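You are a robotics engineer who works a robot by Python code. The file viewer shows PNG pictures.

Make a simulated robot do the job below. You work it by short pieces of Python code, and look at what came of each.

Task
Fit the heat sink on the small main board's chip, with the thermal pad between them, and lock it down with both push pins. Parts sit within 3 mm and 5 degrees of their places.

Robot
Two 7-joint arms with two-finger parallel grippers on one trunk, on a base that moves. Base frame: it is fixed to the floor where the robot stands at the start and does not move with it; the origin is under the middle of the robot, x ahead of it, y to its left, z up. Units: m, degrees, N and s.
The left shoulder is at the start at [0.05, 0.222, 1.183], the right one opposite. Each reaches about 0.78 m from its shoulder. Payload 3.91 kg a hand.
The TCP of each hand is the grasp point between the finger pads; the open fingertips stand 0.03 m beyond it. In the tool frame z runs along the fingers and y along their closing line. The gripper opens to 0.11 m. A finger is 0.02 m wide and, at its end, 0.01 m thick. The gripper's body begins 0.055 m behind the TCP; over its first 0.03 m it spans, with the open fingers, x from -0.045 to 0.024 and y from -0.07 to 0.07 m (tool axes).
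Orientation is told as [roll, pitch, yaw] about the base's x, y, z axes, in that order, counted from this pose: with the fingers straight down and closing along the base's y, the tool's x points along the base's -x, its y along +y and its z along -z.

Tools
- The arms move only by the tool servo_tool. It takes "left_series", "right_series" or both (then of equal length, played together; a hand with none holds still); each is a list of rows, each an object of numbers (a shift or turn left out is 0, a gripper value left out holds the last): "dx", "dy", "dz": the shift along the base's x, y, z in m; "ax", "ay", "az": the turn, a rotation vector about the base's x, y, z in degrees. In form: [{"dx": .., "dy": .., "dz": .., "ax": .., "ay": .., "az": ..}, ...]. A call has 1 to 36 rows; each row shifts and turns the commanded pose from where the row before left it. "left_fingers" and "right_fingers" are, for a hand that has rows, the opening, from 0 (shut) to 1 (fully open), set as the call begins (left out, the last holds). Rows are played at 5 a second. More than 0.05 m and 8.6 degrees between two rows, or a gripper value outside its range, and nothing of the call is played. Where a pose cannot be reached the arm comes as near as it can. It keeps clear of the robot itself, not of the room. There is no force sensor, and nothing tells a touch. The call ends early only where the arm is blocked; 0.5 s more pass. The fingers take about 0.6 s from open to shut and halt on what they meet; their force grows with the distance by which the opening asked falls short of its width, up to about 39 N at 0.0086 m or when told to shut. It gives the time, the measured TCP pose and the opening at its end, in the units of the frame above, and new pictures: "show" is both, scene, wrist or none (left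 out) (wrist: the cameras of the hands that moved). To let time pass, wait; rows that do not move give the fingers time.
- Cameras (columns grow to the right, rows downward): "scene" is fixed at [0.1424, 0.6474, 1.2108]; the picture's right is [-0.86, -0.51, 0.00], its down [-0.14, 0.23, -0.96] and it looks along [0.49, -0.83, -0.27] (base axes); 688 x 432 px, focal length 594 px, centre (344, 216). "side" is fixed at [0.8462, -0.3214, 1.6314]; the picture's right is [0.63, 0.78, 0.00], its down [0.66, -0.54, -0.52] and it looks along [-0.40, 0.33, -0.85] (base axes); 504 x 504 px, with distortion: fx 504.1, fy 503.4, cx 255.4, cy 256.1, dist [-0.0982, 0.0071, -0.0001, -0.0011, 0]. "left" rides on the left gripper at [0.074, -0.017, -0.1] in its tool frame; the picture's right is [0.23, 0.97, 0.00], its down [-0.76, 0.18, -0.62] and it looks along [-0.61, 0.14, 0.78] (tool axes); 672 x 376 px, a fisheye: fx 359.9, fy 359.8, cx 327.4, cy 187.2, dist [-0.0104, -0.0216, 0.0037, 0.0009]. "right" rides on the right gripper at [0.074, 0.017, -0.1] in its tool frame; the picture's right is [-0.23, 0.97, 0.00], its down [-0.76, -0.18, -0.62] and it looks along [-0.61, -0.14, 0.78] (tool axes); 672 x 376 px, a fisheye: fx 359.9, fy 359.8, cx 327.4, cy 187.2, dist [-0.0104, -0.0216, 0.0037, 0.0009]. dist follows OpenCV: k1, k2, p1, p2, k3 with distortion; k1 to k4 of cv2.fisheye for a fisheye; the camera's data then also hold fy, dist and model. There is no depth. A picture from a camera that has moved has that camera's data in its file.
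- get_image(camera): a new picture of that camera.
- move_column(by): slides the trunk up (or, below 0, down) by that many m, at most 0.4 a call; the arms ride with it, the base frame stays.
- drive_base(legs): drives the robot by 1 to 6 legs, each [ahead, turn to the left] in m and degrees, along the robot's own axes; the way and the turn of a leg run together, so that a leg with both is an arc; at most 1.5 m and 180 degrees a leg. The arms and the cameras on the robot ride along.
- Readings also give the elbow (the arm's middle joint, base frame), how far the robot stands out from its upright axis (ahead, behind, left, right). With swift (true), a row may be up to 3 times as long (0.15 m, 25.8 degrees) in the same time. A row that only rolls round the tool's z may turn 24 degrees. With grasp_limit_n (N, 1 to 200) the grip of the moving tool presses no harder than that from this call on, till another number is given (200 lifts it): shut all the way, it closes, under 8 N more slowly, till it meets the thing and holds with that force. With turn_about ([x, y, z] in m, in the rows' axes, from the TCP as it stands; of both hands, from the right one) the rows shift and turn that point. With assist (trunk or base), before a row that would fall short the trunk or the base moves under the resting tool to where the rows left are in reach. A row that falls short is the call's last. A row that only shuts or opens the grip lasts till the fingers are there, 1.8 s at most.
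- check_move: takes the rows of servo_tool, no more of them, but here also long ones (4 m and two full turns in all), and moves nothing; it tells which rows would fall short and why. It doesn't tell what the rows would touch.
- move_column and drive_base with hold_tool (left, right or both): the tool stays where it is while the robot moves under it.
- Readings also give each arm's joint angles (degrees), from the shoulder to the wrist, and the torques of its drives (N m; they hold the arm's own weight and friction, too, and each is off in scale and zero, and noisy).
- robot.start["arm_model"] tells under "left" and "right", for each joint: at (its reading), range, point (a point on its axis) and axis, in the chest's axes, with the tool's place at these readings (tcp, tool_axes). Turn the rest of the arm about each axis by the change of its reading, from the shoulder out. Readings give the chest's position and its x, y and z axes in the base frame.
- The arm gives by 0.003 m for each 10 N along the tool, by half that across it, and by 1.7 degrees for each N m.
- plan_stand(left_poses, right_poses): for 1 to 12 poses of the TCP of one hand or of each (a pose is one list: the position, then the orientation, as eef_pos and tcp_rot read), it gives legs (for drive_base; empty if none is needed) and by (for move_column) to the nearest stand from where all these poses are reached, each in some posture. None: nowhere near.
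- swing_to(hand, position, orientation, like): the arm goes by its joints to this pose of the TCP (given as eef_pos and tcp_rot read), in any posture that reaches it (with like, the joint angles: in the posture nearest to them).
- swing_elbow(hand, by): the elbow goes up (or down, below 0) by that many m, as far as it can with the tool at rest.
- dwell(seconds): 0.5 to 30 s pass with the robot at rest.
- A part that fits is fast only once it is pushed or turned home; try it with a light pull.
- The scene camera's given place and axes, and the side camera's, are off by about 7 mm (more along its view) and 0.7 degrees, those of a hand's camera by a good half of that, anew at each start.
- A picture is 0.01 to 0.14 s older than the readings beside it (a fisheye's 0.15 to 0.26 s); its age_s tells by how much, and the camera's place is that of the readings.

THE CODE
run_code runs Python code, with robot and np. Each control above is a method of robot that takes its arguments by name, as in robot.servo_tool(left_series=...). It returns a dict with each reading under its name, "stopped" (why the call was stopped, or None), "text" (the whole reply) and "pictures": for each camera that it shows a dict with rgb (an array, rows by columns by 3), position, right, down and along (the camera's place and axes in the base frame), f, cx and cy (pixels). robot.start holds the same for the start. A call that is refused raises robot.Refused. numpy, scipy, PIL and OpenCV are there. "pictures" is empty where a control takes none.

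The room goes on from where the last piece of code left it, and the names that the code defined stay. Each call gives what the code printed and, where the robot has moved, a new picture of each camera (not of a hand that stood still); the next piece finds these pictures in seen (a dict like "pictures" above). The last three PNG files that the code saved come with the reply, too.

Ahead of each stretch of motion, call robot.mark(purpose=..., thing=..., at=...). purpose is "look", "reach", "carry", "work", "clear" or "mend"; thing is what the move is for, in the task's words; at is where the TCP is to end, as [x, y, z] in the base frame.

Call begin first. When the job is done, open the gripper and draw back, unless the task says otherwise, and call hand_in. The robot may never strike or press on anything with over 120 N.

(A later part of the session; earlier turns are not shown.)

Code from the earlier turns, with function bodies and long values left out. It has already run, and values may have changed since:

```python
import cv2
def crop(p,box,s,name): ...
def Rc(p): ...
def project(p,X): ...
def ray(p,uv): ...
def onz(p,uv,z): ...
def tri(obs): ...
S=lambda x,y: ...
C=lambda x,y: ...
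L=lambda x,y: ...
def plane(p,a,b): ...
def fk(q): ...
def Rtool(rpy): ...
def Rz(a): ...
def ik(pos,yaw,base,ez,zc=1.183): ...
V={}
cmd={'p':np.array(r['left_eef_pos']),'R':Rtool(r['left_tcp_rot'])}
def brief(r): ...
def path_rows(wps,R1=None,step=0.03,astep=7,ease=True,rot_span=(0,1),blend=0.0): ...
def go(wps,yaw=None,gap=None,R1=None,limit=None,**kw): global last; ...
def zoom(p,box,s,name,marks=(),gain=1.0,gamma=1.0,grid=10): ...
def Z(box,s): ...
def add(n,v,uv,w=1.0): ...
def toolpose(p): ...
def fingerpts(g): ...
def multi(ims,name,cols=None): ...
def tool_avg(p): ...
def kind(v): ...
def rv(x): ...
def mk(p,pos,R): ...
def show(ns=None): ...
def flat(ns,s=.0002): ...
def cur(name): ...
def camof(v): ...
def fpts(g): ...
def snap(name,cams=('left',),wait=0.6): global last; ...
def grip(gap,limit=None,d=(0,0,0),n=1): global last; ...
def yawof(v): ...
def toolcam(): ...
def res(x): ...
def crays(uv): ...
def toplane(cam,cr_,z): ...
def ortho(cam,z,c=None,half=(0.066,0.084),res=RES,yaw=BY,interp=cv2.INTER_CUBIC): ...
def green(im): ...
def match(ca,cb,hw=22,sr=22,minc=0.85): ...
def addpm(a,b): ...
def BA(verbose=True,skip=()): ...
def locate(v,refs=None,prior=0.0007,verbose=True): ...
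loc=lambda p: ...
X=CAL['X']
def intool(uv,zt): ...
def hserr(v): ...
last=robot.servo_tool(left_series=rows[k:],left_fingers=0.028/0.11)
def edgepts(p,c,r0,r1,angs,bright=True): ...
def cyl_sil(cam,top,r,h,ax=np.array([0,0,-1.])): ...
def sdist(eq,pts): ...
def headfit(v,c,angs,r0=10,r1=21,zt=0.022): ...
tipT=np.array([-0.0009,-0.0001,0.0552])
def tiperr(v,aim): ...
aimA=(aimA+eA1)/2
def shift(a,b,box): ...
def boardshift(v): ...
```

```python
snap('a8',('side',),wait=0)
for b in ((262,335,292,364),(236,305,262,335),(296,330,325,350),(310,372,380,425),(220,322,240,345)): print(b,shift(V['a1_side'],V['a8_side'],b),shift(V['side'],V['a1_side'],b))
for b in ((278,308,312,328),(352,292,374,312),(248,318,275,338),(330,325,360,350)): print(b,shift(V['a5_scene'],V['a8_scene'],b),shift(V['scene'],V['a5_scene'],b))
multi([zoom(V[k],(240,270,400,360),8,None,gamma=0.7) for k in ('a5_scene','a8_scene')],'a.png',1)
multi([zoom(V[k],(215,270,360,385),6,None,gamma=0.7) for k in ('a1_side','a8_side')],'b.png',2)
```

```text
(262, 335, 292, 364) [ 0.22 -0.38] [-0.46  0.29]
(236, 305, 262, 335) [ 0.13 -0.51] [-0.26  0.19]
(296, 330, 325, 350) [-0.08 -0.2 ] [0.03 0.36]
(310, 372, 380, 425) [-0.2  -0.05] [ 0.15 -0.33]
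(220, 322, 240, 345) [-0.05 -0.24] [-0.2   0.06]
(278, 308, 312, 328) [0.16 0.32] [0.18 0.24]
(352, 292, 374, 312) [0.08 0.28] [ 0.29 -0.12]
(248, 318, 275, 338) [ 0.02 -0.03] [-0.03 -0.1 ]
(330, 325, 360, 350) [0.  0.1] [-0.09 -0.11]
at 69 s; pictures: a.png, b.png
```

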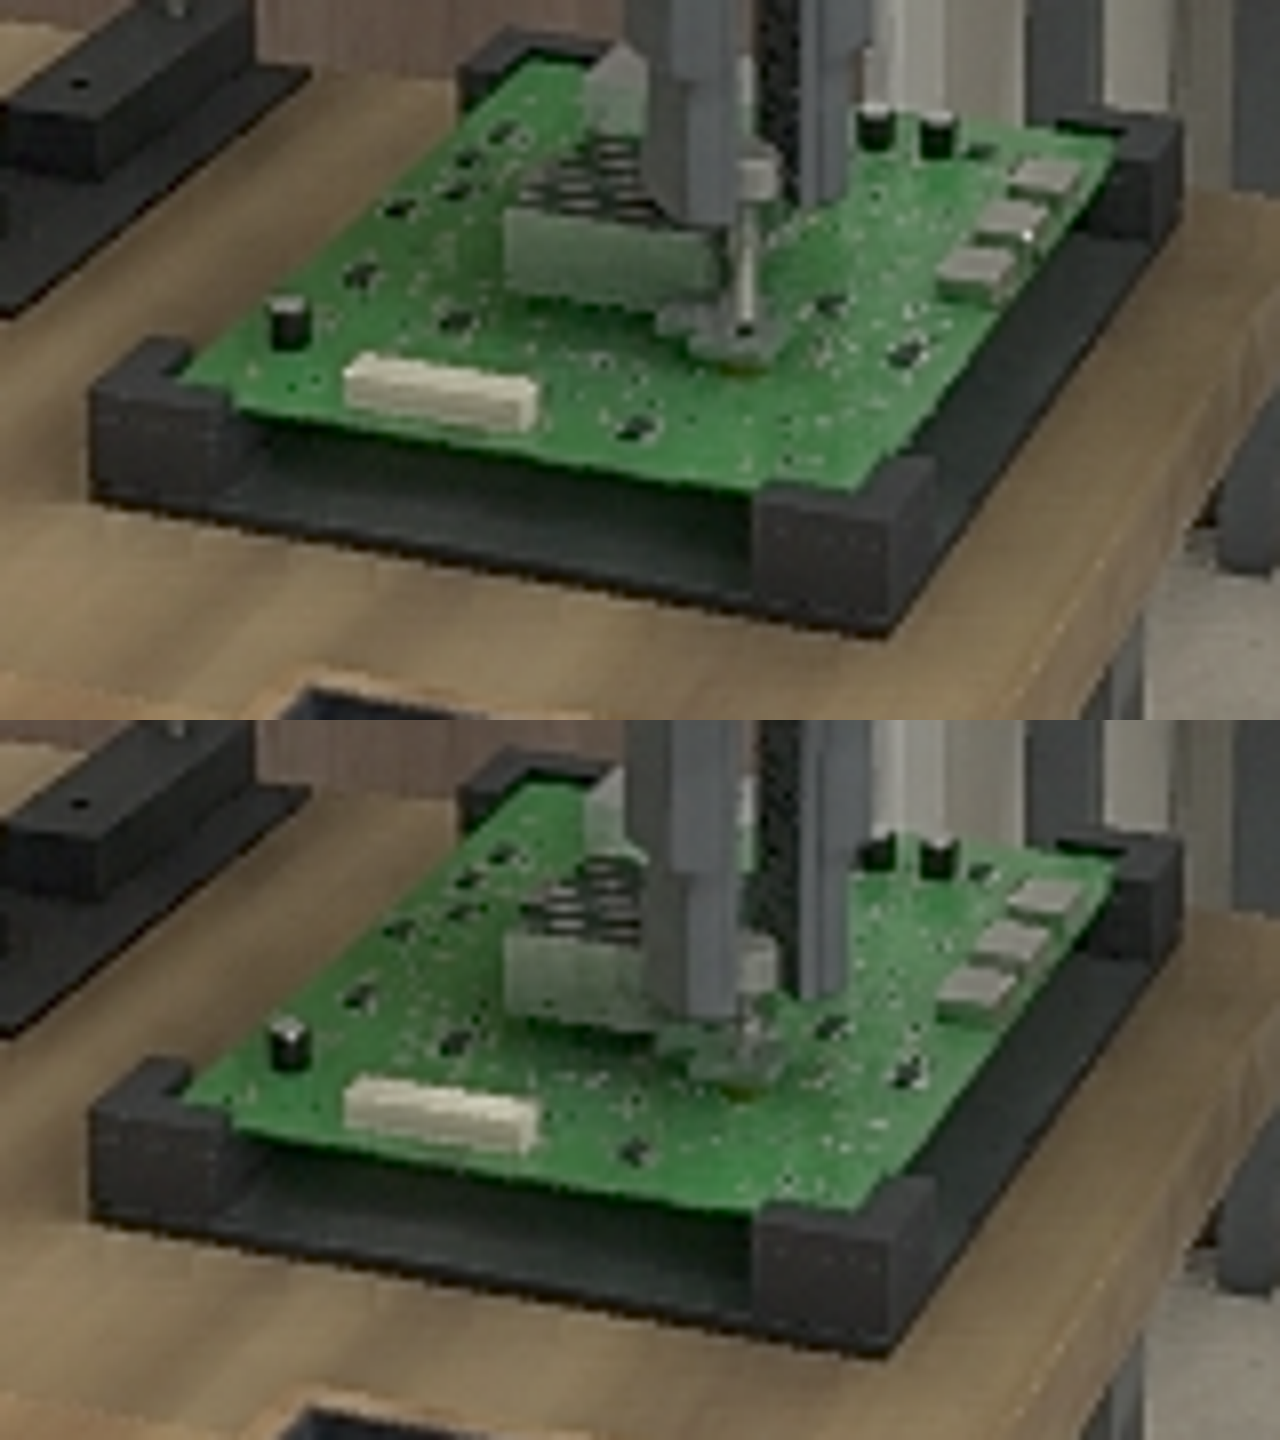

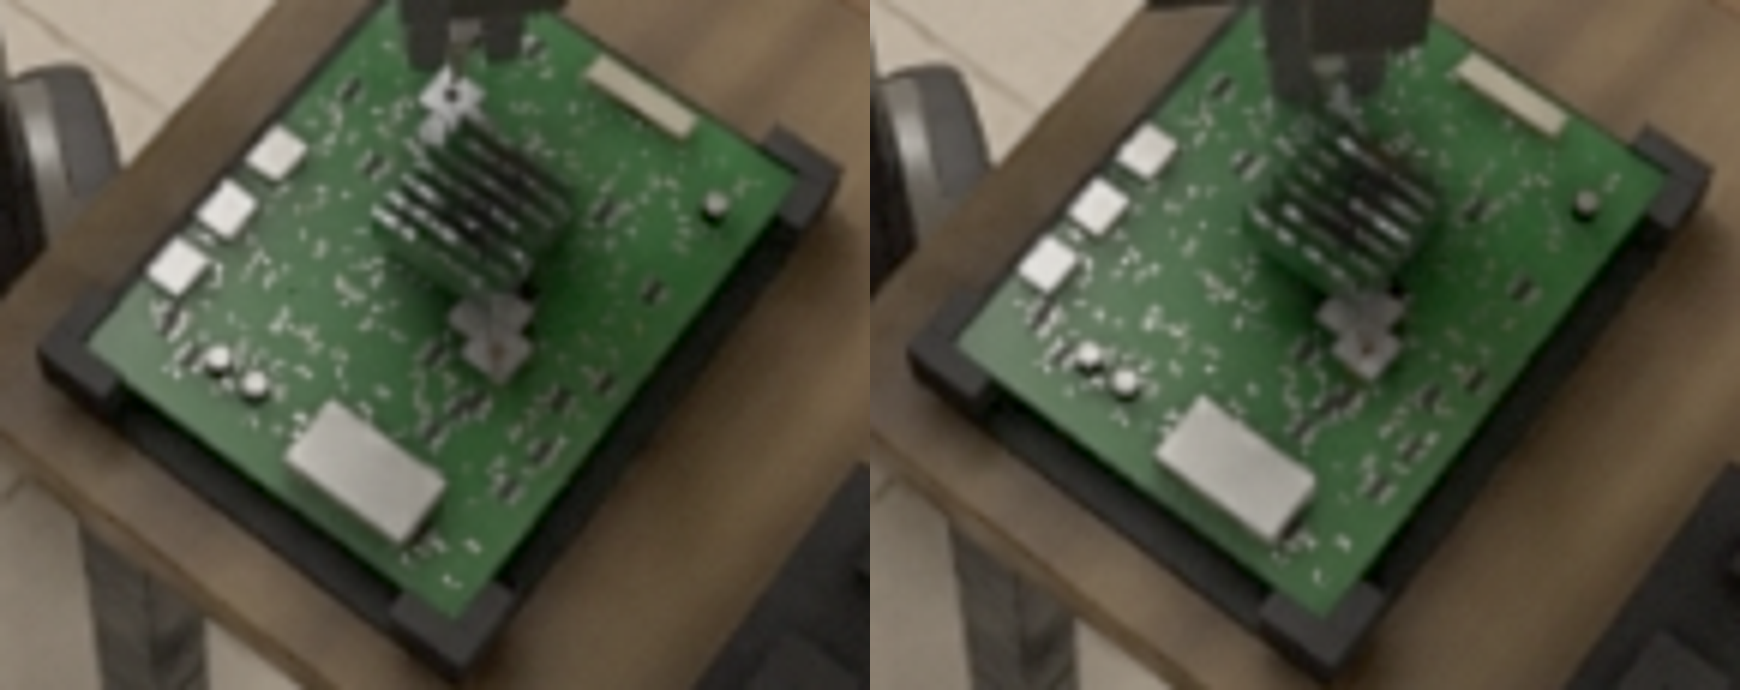

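```python
def ring(cam,c,r): 
    a=np.linspace(0,2*np.pi,40)[:,None]; return project(cam,np.array(c)+r*np.c_[np.cos(a),np.sin(a),0*a])
p2=X['pin2']
ims=[]
for v,box in (('w3',(78,62,138,122)),('w2b',(98,48,158,108))):
    c=camof(v)
    ims.append(zoom(V[v],box,12,None,gamma=0.6))
    ims.append(zoom(V[v],box,12,None,[ring(c,p2,.006),ring(c,p2-[0,0,.0075],.006),ring(c,p2-[0,0,.016],.003),ring(c,p2-[0,0,.021],.003)],gamma=0.6))
multi(ims,'a.png',2)
c=toolcam()
multi([zoom(V['p4'],(315,90,355,130),18,None,gamma=0.6),zoom(V['p4'],(315,90,355,130),18,None,[ring(c,[-.0005,-.0002,.0295],.006),ring(c,[-.0007,-.0002,.038],.003),ring(c,[-.0007,-.0002,.042],.003),ring(c,tipT,.0017)],gamma=0.6)],'b.png')
multi([zoom(V[k],b,24,None,gamma=0.7) for k,b in (('p4_scene',(240,243,260,273)),('a1_scene',(323,281,343,317)),('a5_scene',(323,281,343,317)),('a8_scene',(323,281,343,317)))],'c.png')
```

```text
at 69 s; pictures: a.png, b.png, c.png
```

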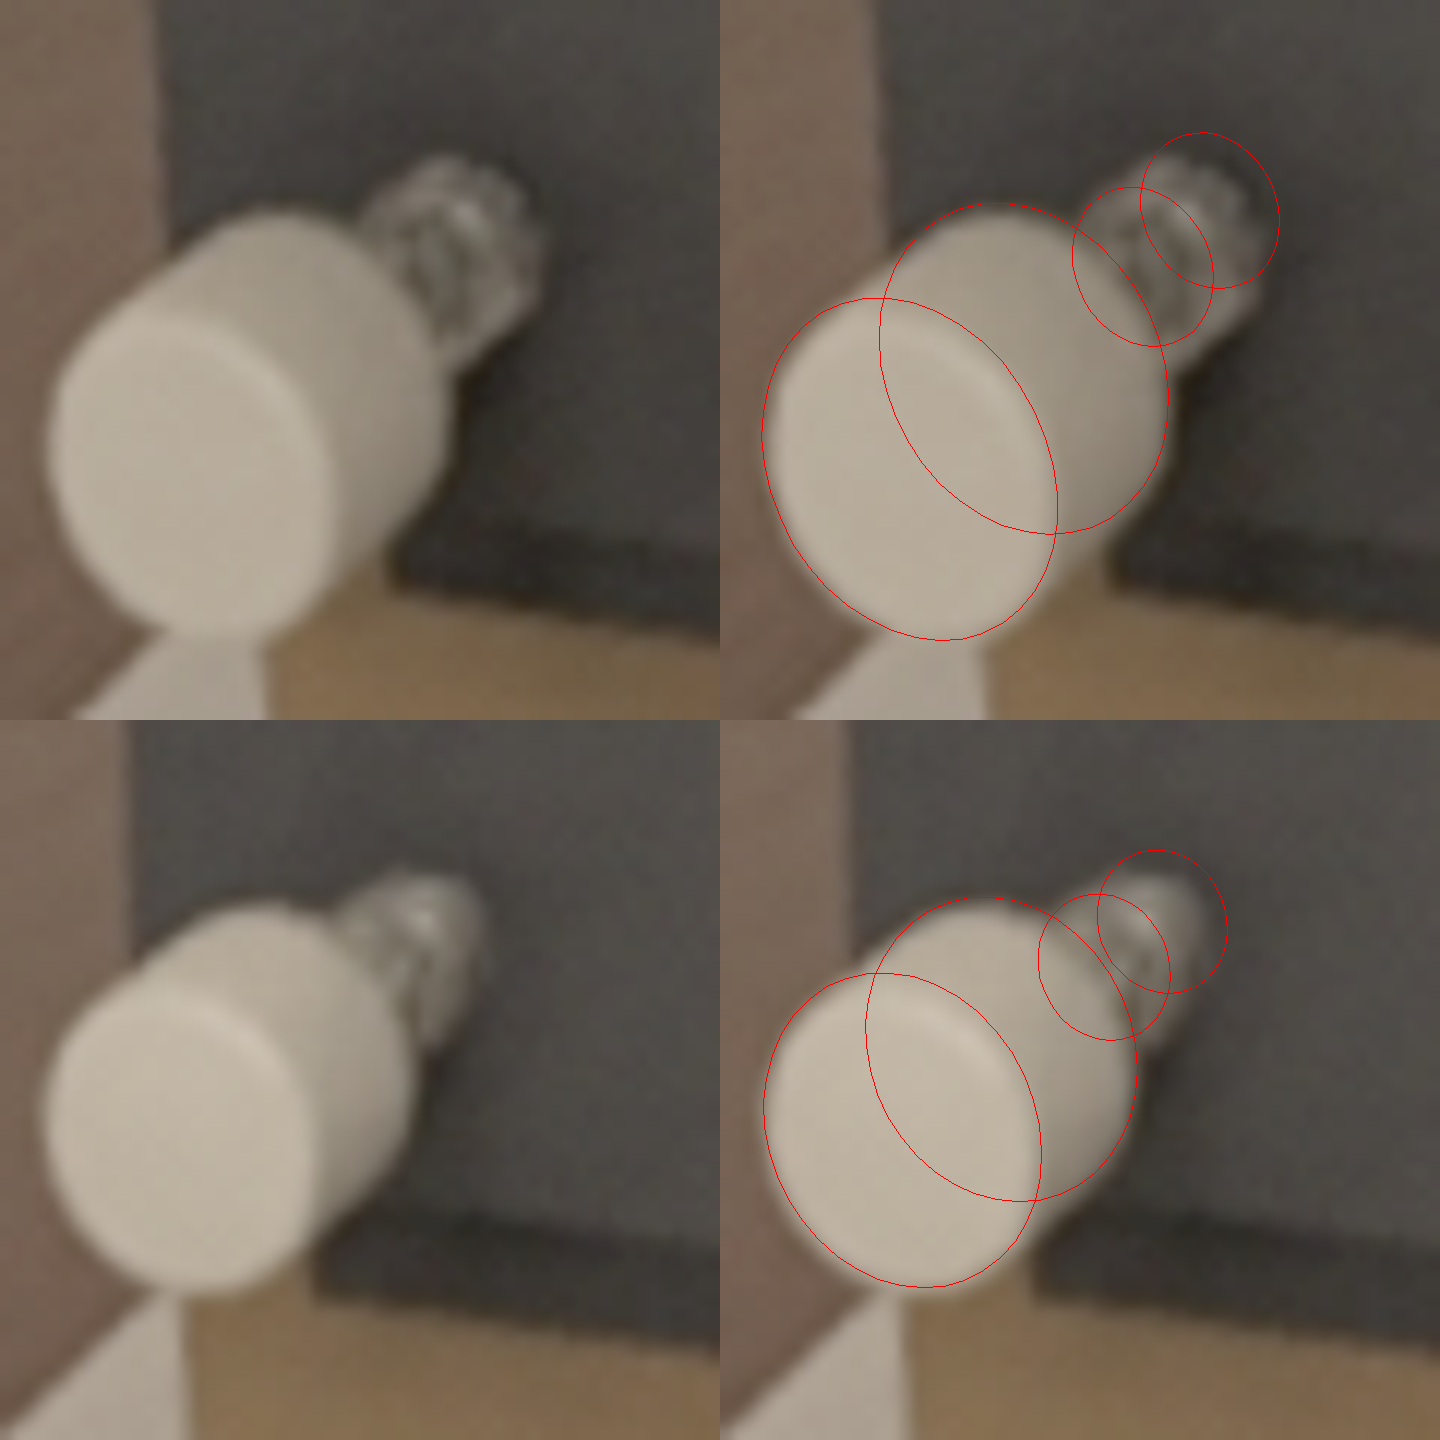

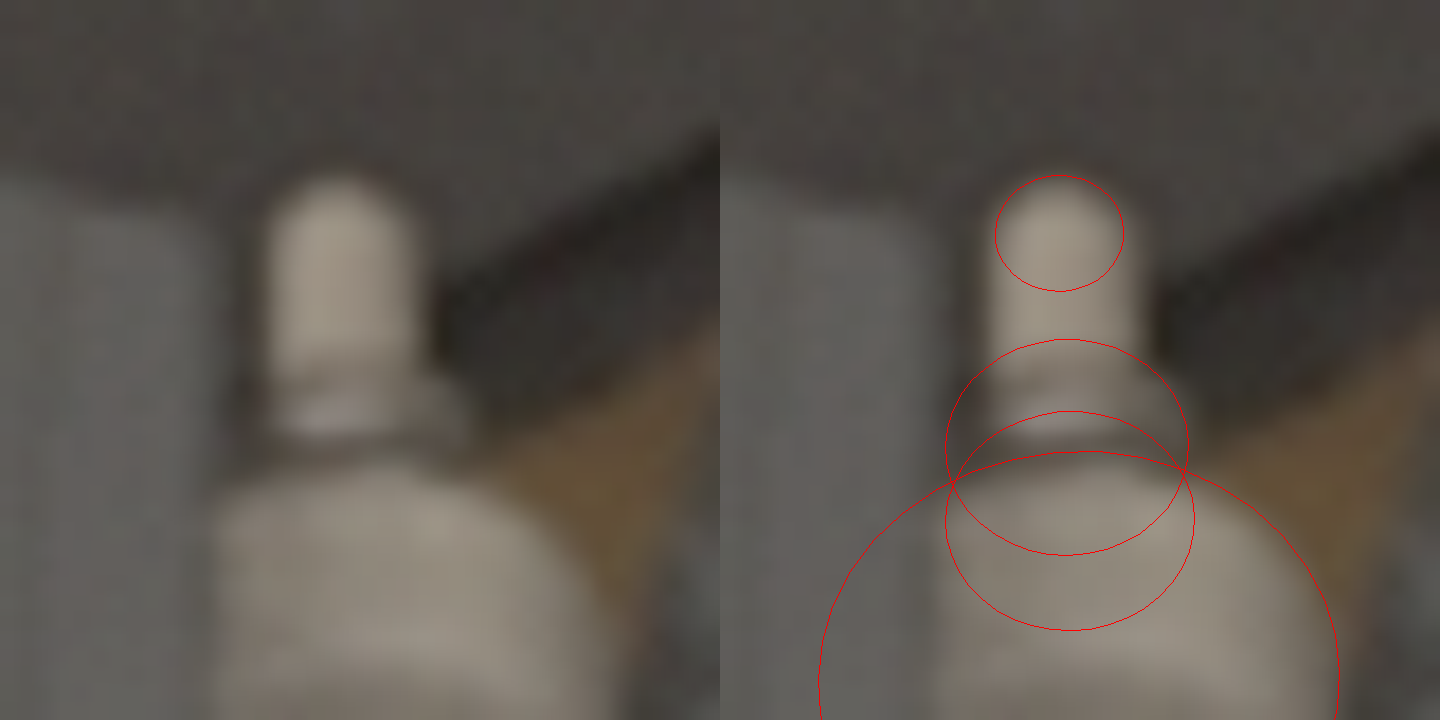

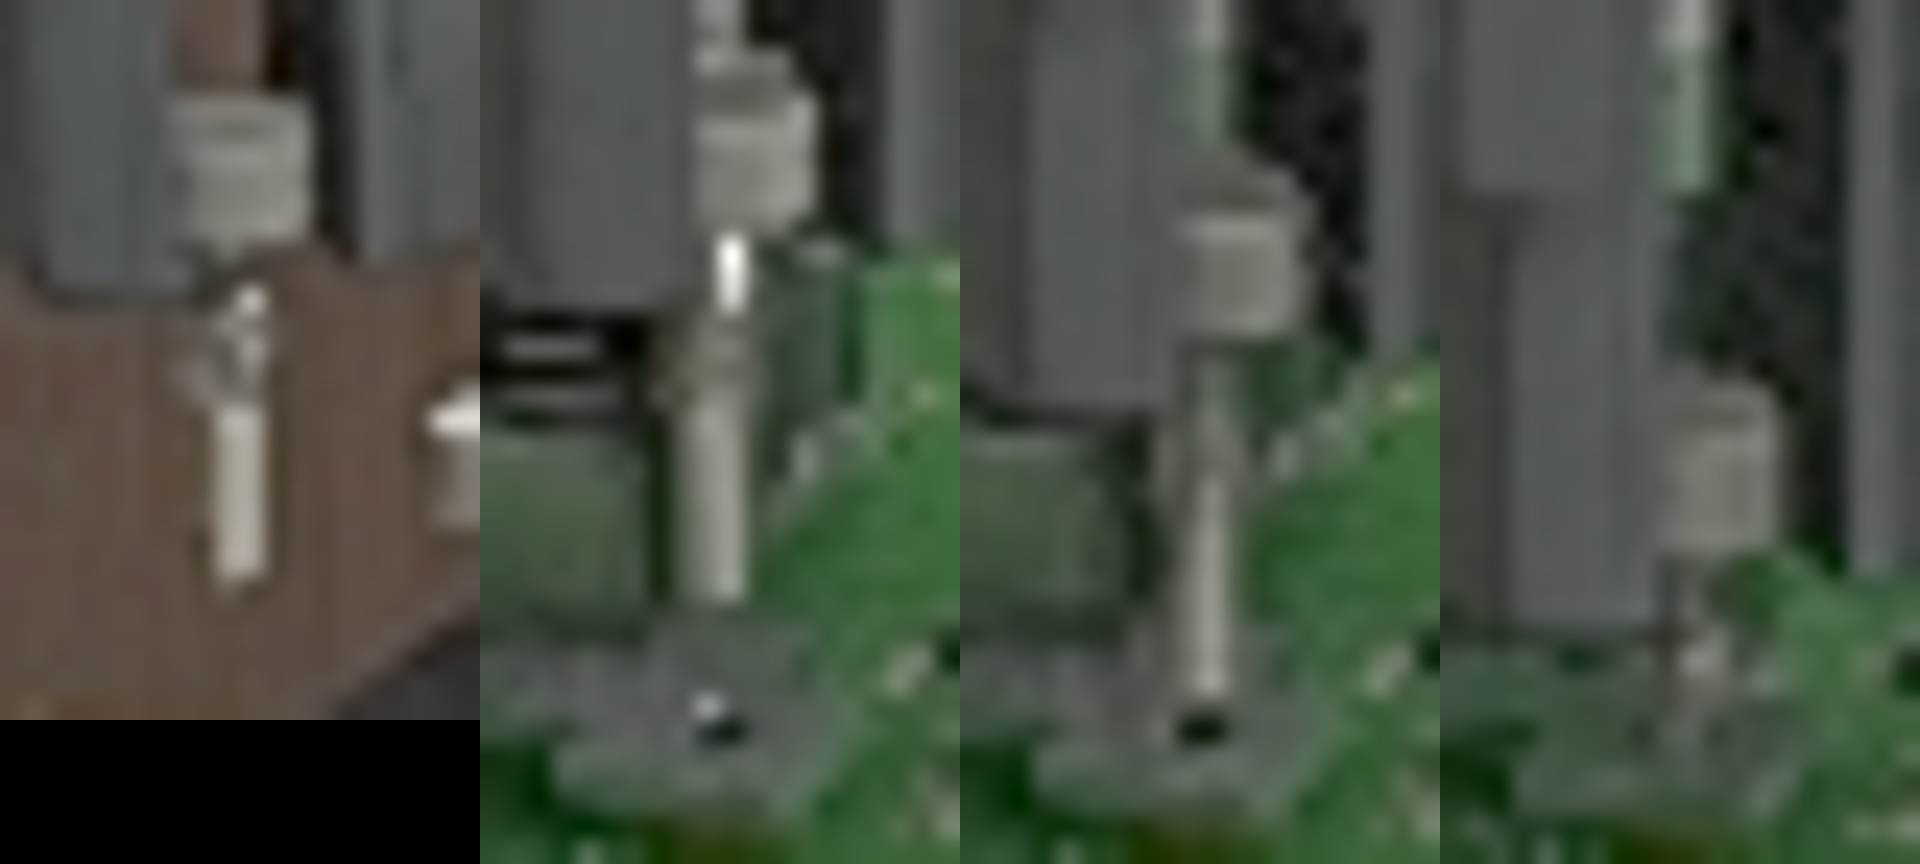

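```python
go(cmd['p']+[0.0005,0.0,0.0082],step=0.003)
snap('a9',('left','scene')); locate('a9',prior=0.002); e=tiperr('a9',aimA); boardshift('a9')
zoom(V['a9'],(295,75,385,165),11,'a.png',[project(camof('a9'),aimA),project(toolcam(),tipT)],gamma=0.7)
multi([zoom(V[k],(240,270,400,360),8,None,gamma=0.7) for k in ('a8_scene','a9_scene')],'b.png',1)
```

```text
t 69.9 stopped None pos [0.559, -0.0156, 0.8903] rot [-0.1, -0.3, -32.6] gap 0.0105 
 q [97.3, 70.7, -122.6, 133.2, -106.7, 69.5, -122.2] tq [6.16, -0.85, 3.24, 2.46, 0.18, 0.52, -0.15] elbow [0.5417, 0.2544, 1.1841] chest [0.1781, -0.1221, 1.182] cmd [ 0.5591 -0.0151  0.8893]
a9 tool [ 0.5589 -0.0158  0.8899] minus cmd [-0.2 -0.7  0.6] rot [-0.3, -0.4, -32.6] gap 0.0105
a9 n 67 med px 0.10 T [ 0.5597 -0.0154  0.889 ] rpy [ -0.03  -0.82 -32.56] d [ 0.8  0.4 -0.9] minus cmd [ 0.6 -0.4 -0.3]
a9 tip err mm [  0.48  -0.41 -12.64]
a9 board shift px [array([-0.01, -0.67], dtype=float32), array([ 0.14, -0.83], dtype=float32), array([ 0.08, -0.13], dtype=float32)]
at 70 s; pictures: scene, side, a.png, b.png
```

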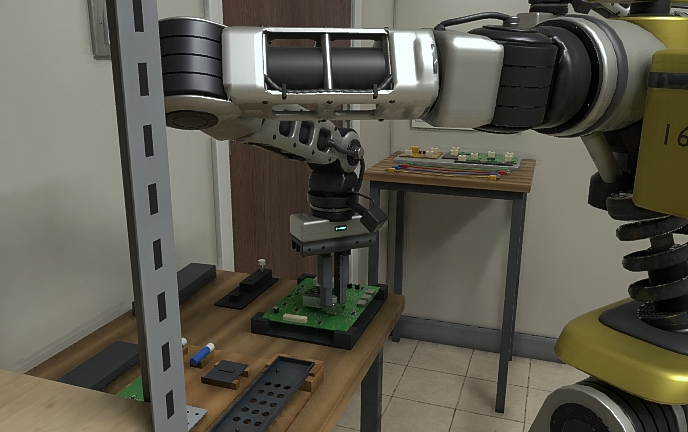

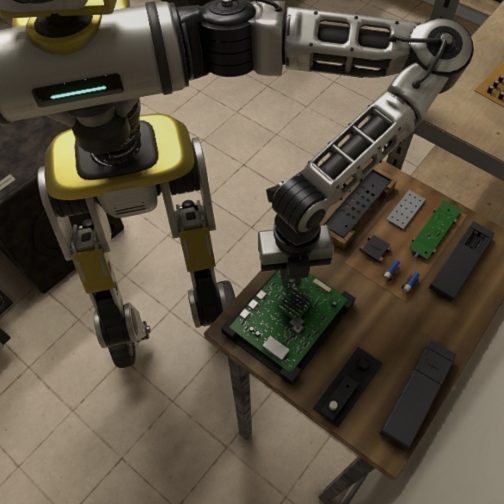

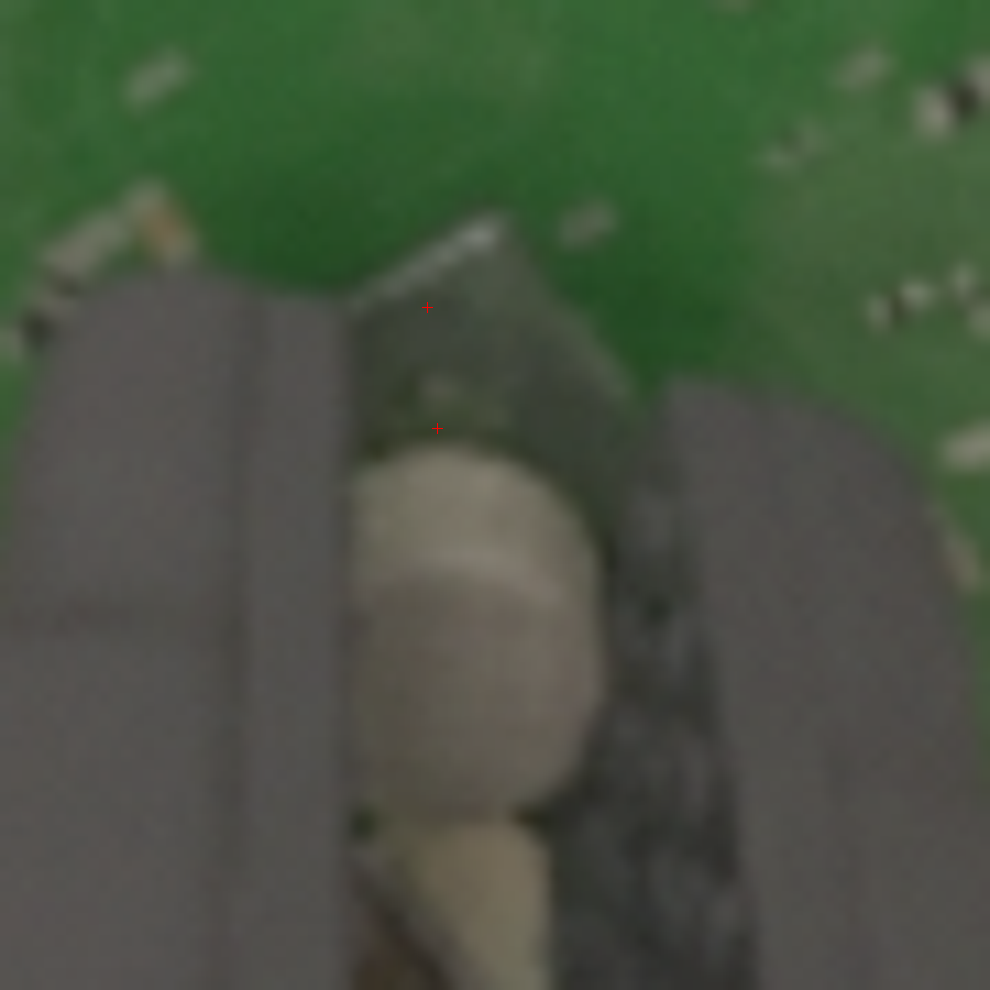

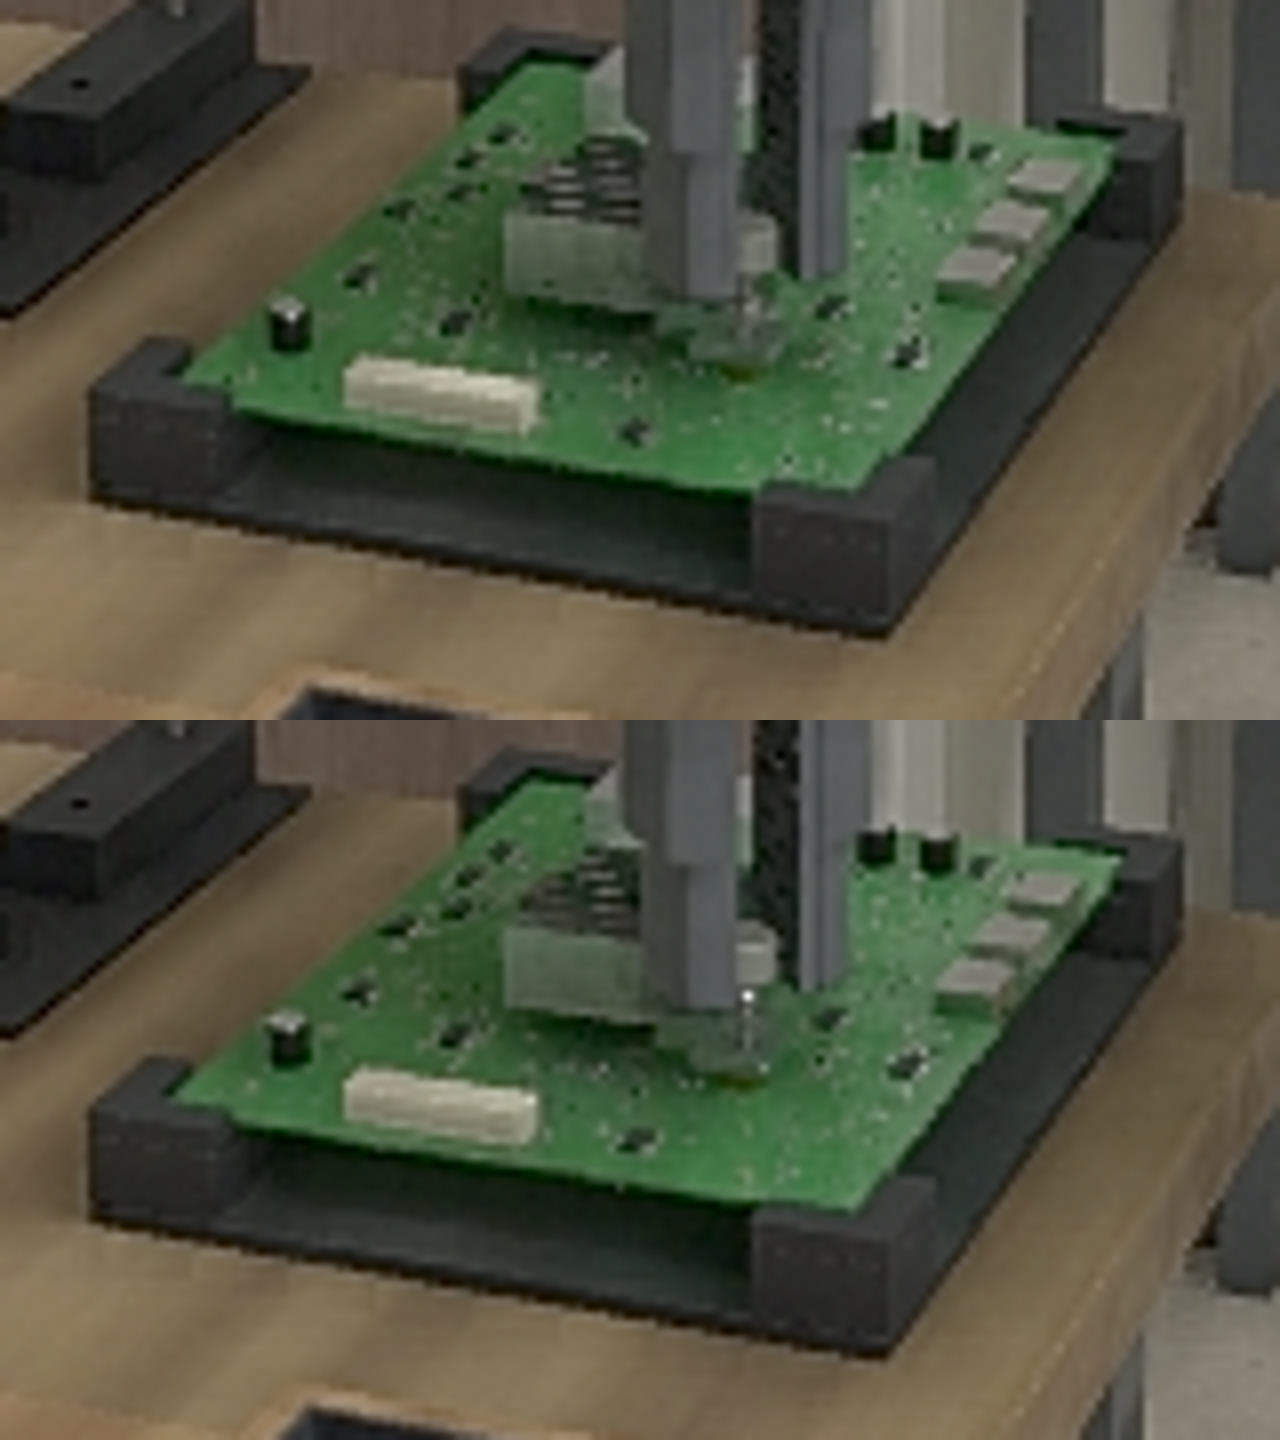

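```python
go(cmd['p']+[-0.0001,-0.0002,-0.0128],step=0.004)
snap('a10',('left','scene')); locate('a10',prior=0.002); e=tiperr('a10',aimA); boardshift('a10'); print(last['left_joint torques'])
zoom(V['a10'],(295,75,385,165),11,'a.png',[project(camof('a10'),aimA),project(toolcam(),tipT)],gamma=0.7)
zoom(V['a10_scene'],(295,275,365,330),15,'b.png',gamma=0.7)
```

```text
t 71.9 stopped None pos [0.5589, -0.0155, 0.8881] rot [0.3, -0.5, -32.7] gap 0.0106 
 q [96.4, 70.1, -122.5, 132.8, -107.6, 69.3, -121.7] tq [0.99, -2.39, -0.69, 0.33, -0.1, -1.04, -0.04] elbow [0.5466, 0.2525, 1.185] chest [0.1768, -0.123, 1.1813] cmd [ 0.559  -0.0153  0.8765]
a10 tool [ 0.5593 -0.0154  0.8882] minus cmd [ 0.3 -0.1 11.7] rot [0.3, -0.5, -32.7] gap 0.0105
a10 n 71 med px 0.09 T [ 0.5601 -0.0161  0.888 ] rpy [  0.3   -0.49 -32.63] d [ 0.8 -0.6 -0.2] minus cmd [ 1.1 -0.8 11.5]
a10 tip err mm [  0.8   -0.58 -13.65]
a10 board shift px [array([0.17, 0.34], dtype=float32), array([0.18, 0.36], dtype=float32), array([ 0.01, -0.01], dtype=float32)]
[0.93, -2.44, -0.46, 0.8, -0.2, -1.05, -0.03]
at 72 s; pictures: scene, side, a.png, b.png
```

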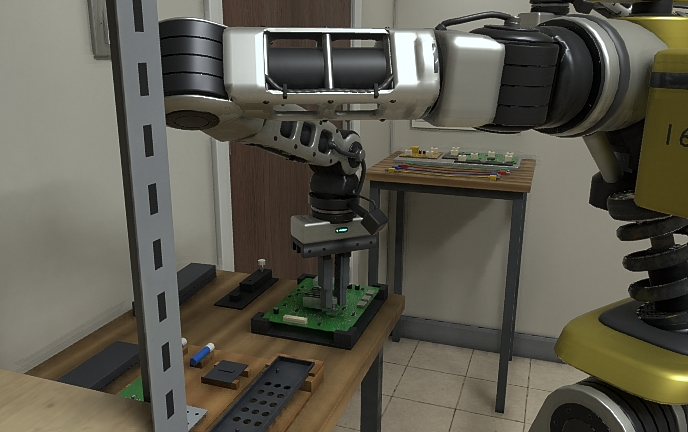

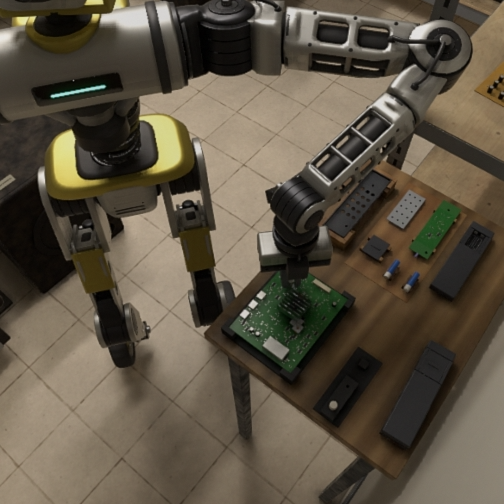

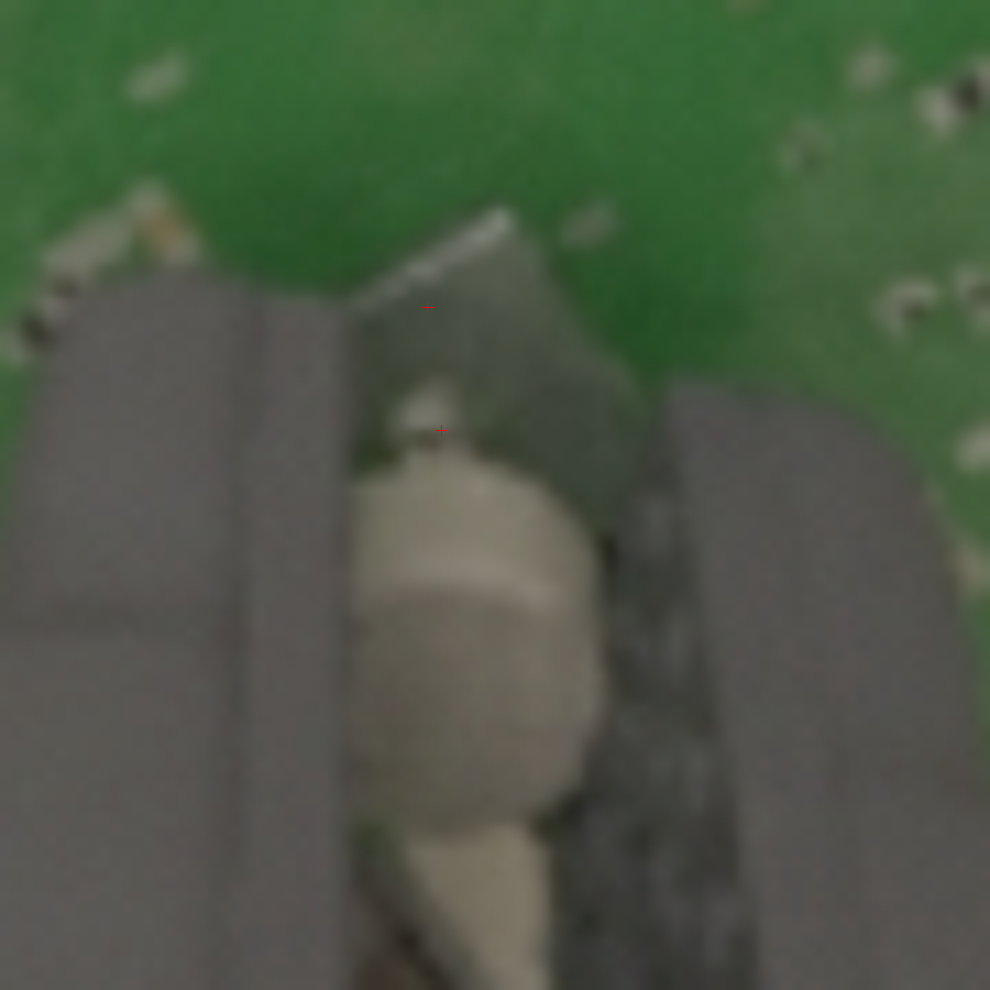

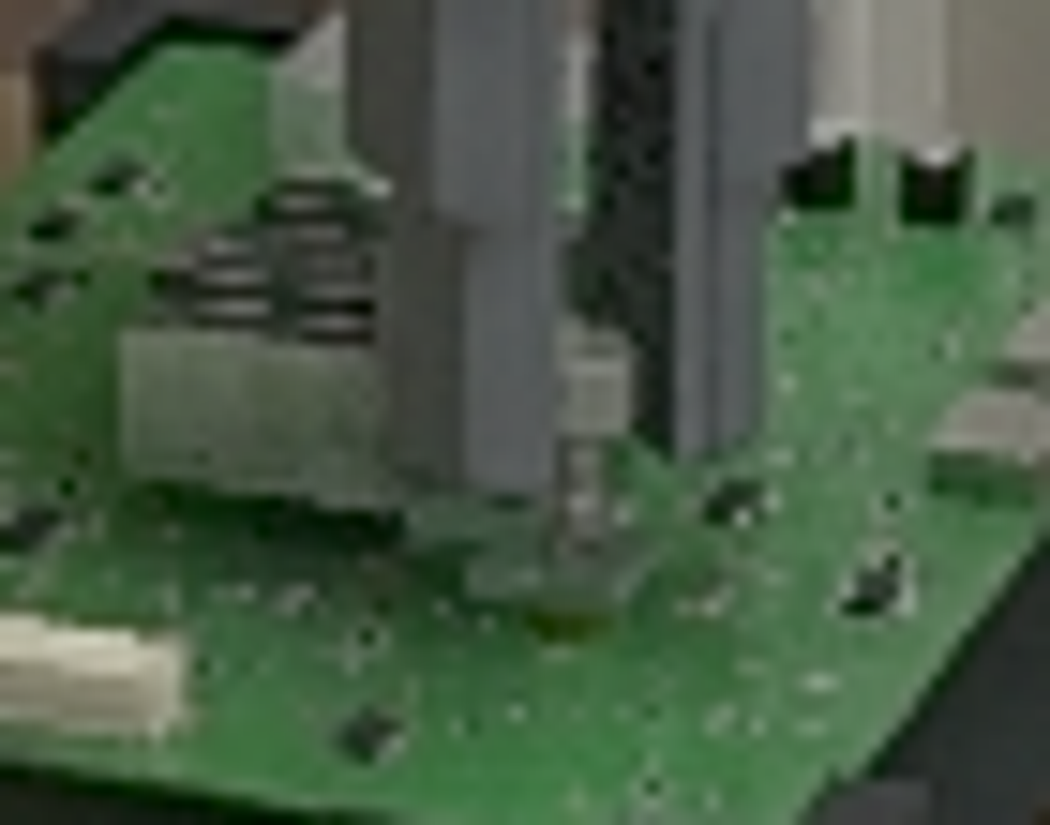

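```python
robot.mark(purpose='clear',thing='first push pin',at=[0.5595,-0.0155,0.888])
go(cmd['p']+[0,0,0.0098],step=0.008)
grip(0.028,n=2)
snap('a11',('left','scene')); locate('a11',prior=0.002); boardshift('a11')
zoom(V['a11'],(285,75,395,175),10,'a.png',[project(camof('a11'),aimA)],gamma=0.6)
zoom(V['a11_scene'],(295,275,365,330),15,'b.png',gamma=0.7)
```

```text
t 73.3 stopped None pos [0.5592, -0.0154, 0.8881] rot [0.0, -0.3, -32.6] gap 0.0105 
 q [96.5, 70.4, -122.3, 132.9, -107.2, 69.3, -122.0] tq [5.66, -1.72, 3.07, 1.39, -0.05, 0.0, -0.1] elbow [0.5419, 0.2532, 1.1826] chest [0.1781, -0.1222, 1.1813] cmd [ 0.559  -0.0153  0.8863]
t 74.0 stopped None pos [0.558, -0.016, 0.8868] rot [0.2, 0.0, -32.6] gap 0.0283 
 q [96.4, 69.9, -122.4, 132.6, -106.9, 69.6, -121.9] tq [6.37, -1.37, 3.63, 1.94, -0.01, 0.13, -0.05] elbow [0.5447, 0.2519, 1.1829] chest [0.1783, -0.1221, 1.1816] cmd [ 0.559  -0.0153  0.8863]
a11 tool [ 0.5584 -0.0162  0.8866] minus cmd [-0.6 -0.9  0.3] rot [0.2, 0.1, -32.7] gap 0.0283
a11 n 51 med px 0.09 T [ 0.5604 -0.0161  0.8873] rpy [  0.24   0.06 -32.6 ] d [2.  0.1 0.7] minus cmd [ 1.4 -0.8  1. ]
a11 board shift px [array([-0.08,  0.32], dtype=float32), array([0.17, 0.38], dtype=float32), array([ 0.01, -0.01], dtype=float32)]
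at 75 s; pictures: scene, left, side, a.png, b.png
```

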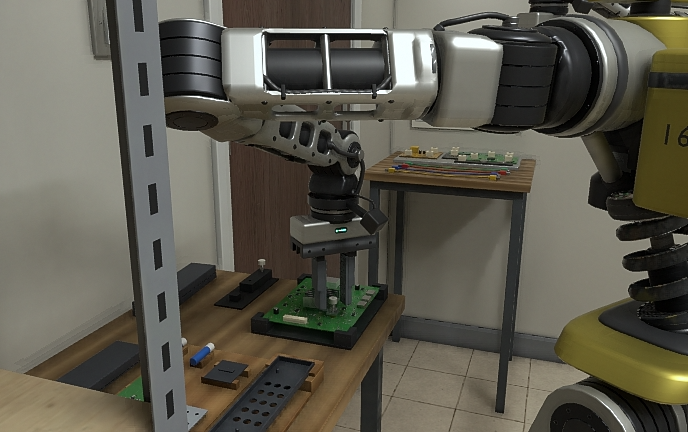

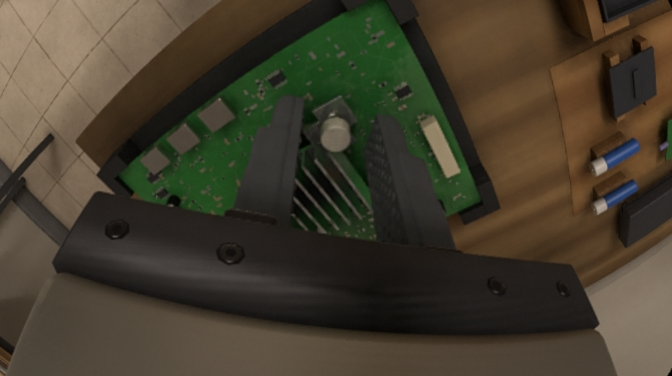

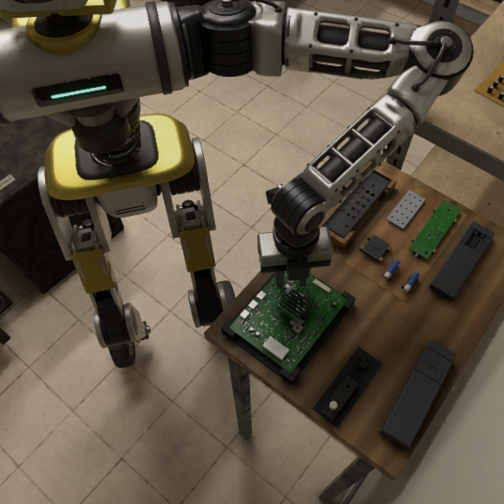

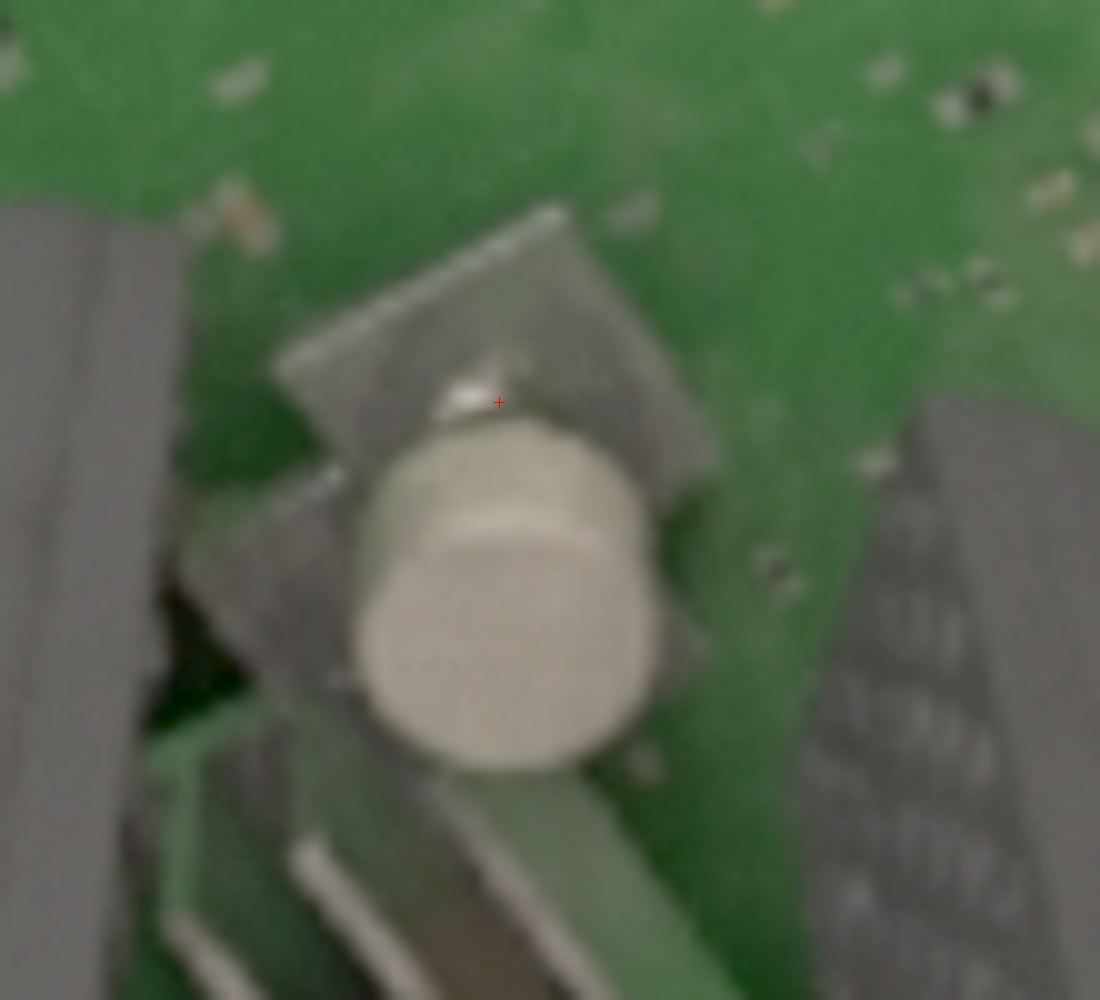

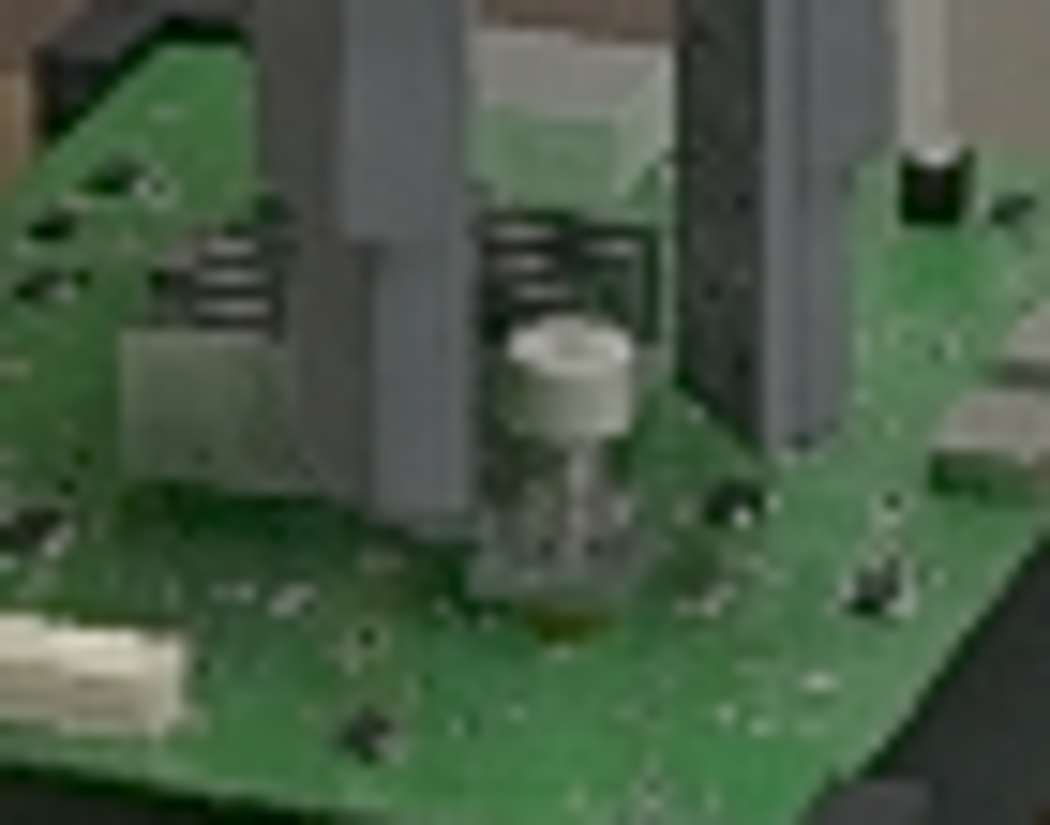

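```python
p2=X['pin2'].copy()
robot.mark(purpose='reach',thing='second push pin',at=[float(p2[0]),float(p2[1]),0.88])
go([cmd['p']+[0,0,0.055],[p2[0]-0.0012,p2[1],0.935],[p2[0]-0.0012,p2[1],0.896]],blend=0.025,step=0.03)
snap('q1',('left','scene','side'))
print('err',cur('q1')[0]-p2)
zoom(V['q1'],(270,60,410,170),8,'a.png',[project(camof('q1'),p2)],gamma=0.7)
zoom(V['q1_scene'],(295,275,365,330),15,'b.png',gamma=0.7)
```

```text
t 77.9 stopped None pos [0.7627, -0.1055, 0.8973] rot [-0.1, -0.2, -32.7] gap 0.0283 
 q [91.5, 41.8, -111.6, 77.6, -84.2, 70.0, -152.4] tq [12.76, -1.26, 4.91, 0.51, -0.11, 0.03, -0.06] elbow [0.6097, 0.1215, 1.1809] chest [0.1774, -0.1238, 1.1833] cmd [ 0.7618 -0.1058  0.896 ]
q1 tool [ 0.7628 -0.1059  0.8967] minus cmd [ 1.  -0.1  0.7] rot [-0.1, -0.2, -32.7] gap 0.0283
err [-0.0002 -0.0001  0.0389]
at 79 s; pictures: scene, left, side, a.png, b.png
```

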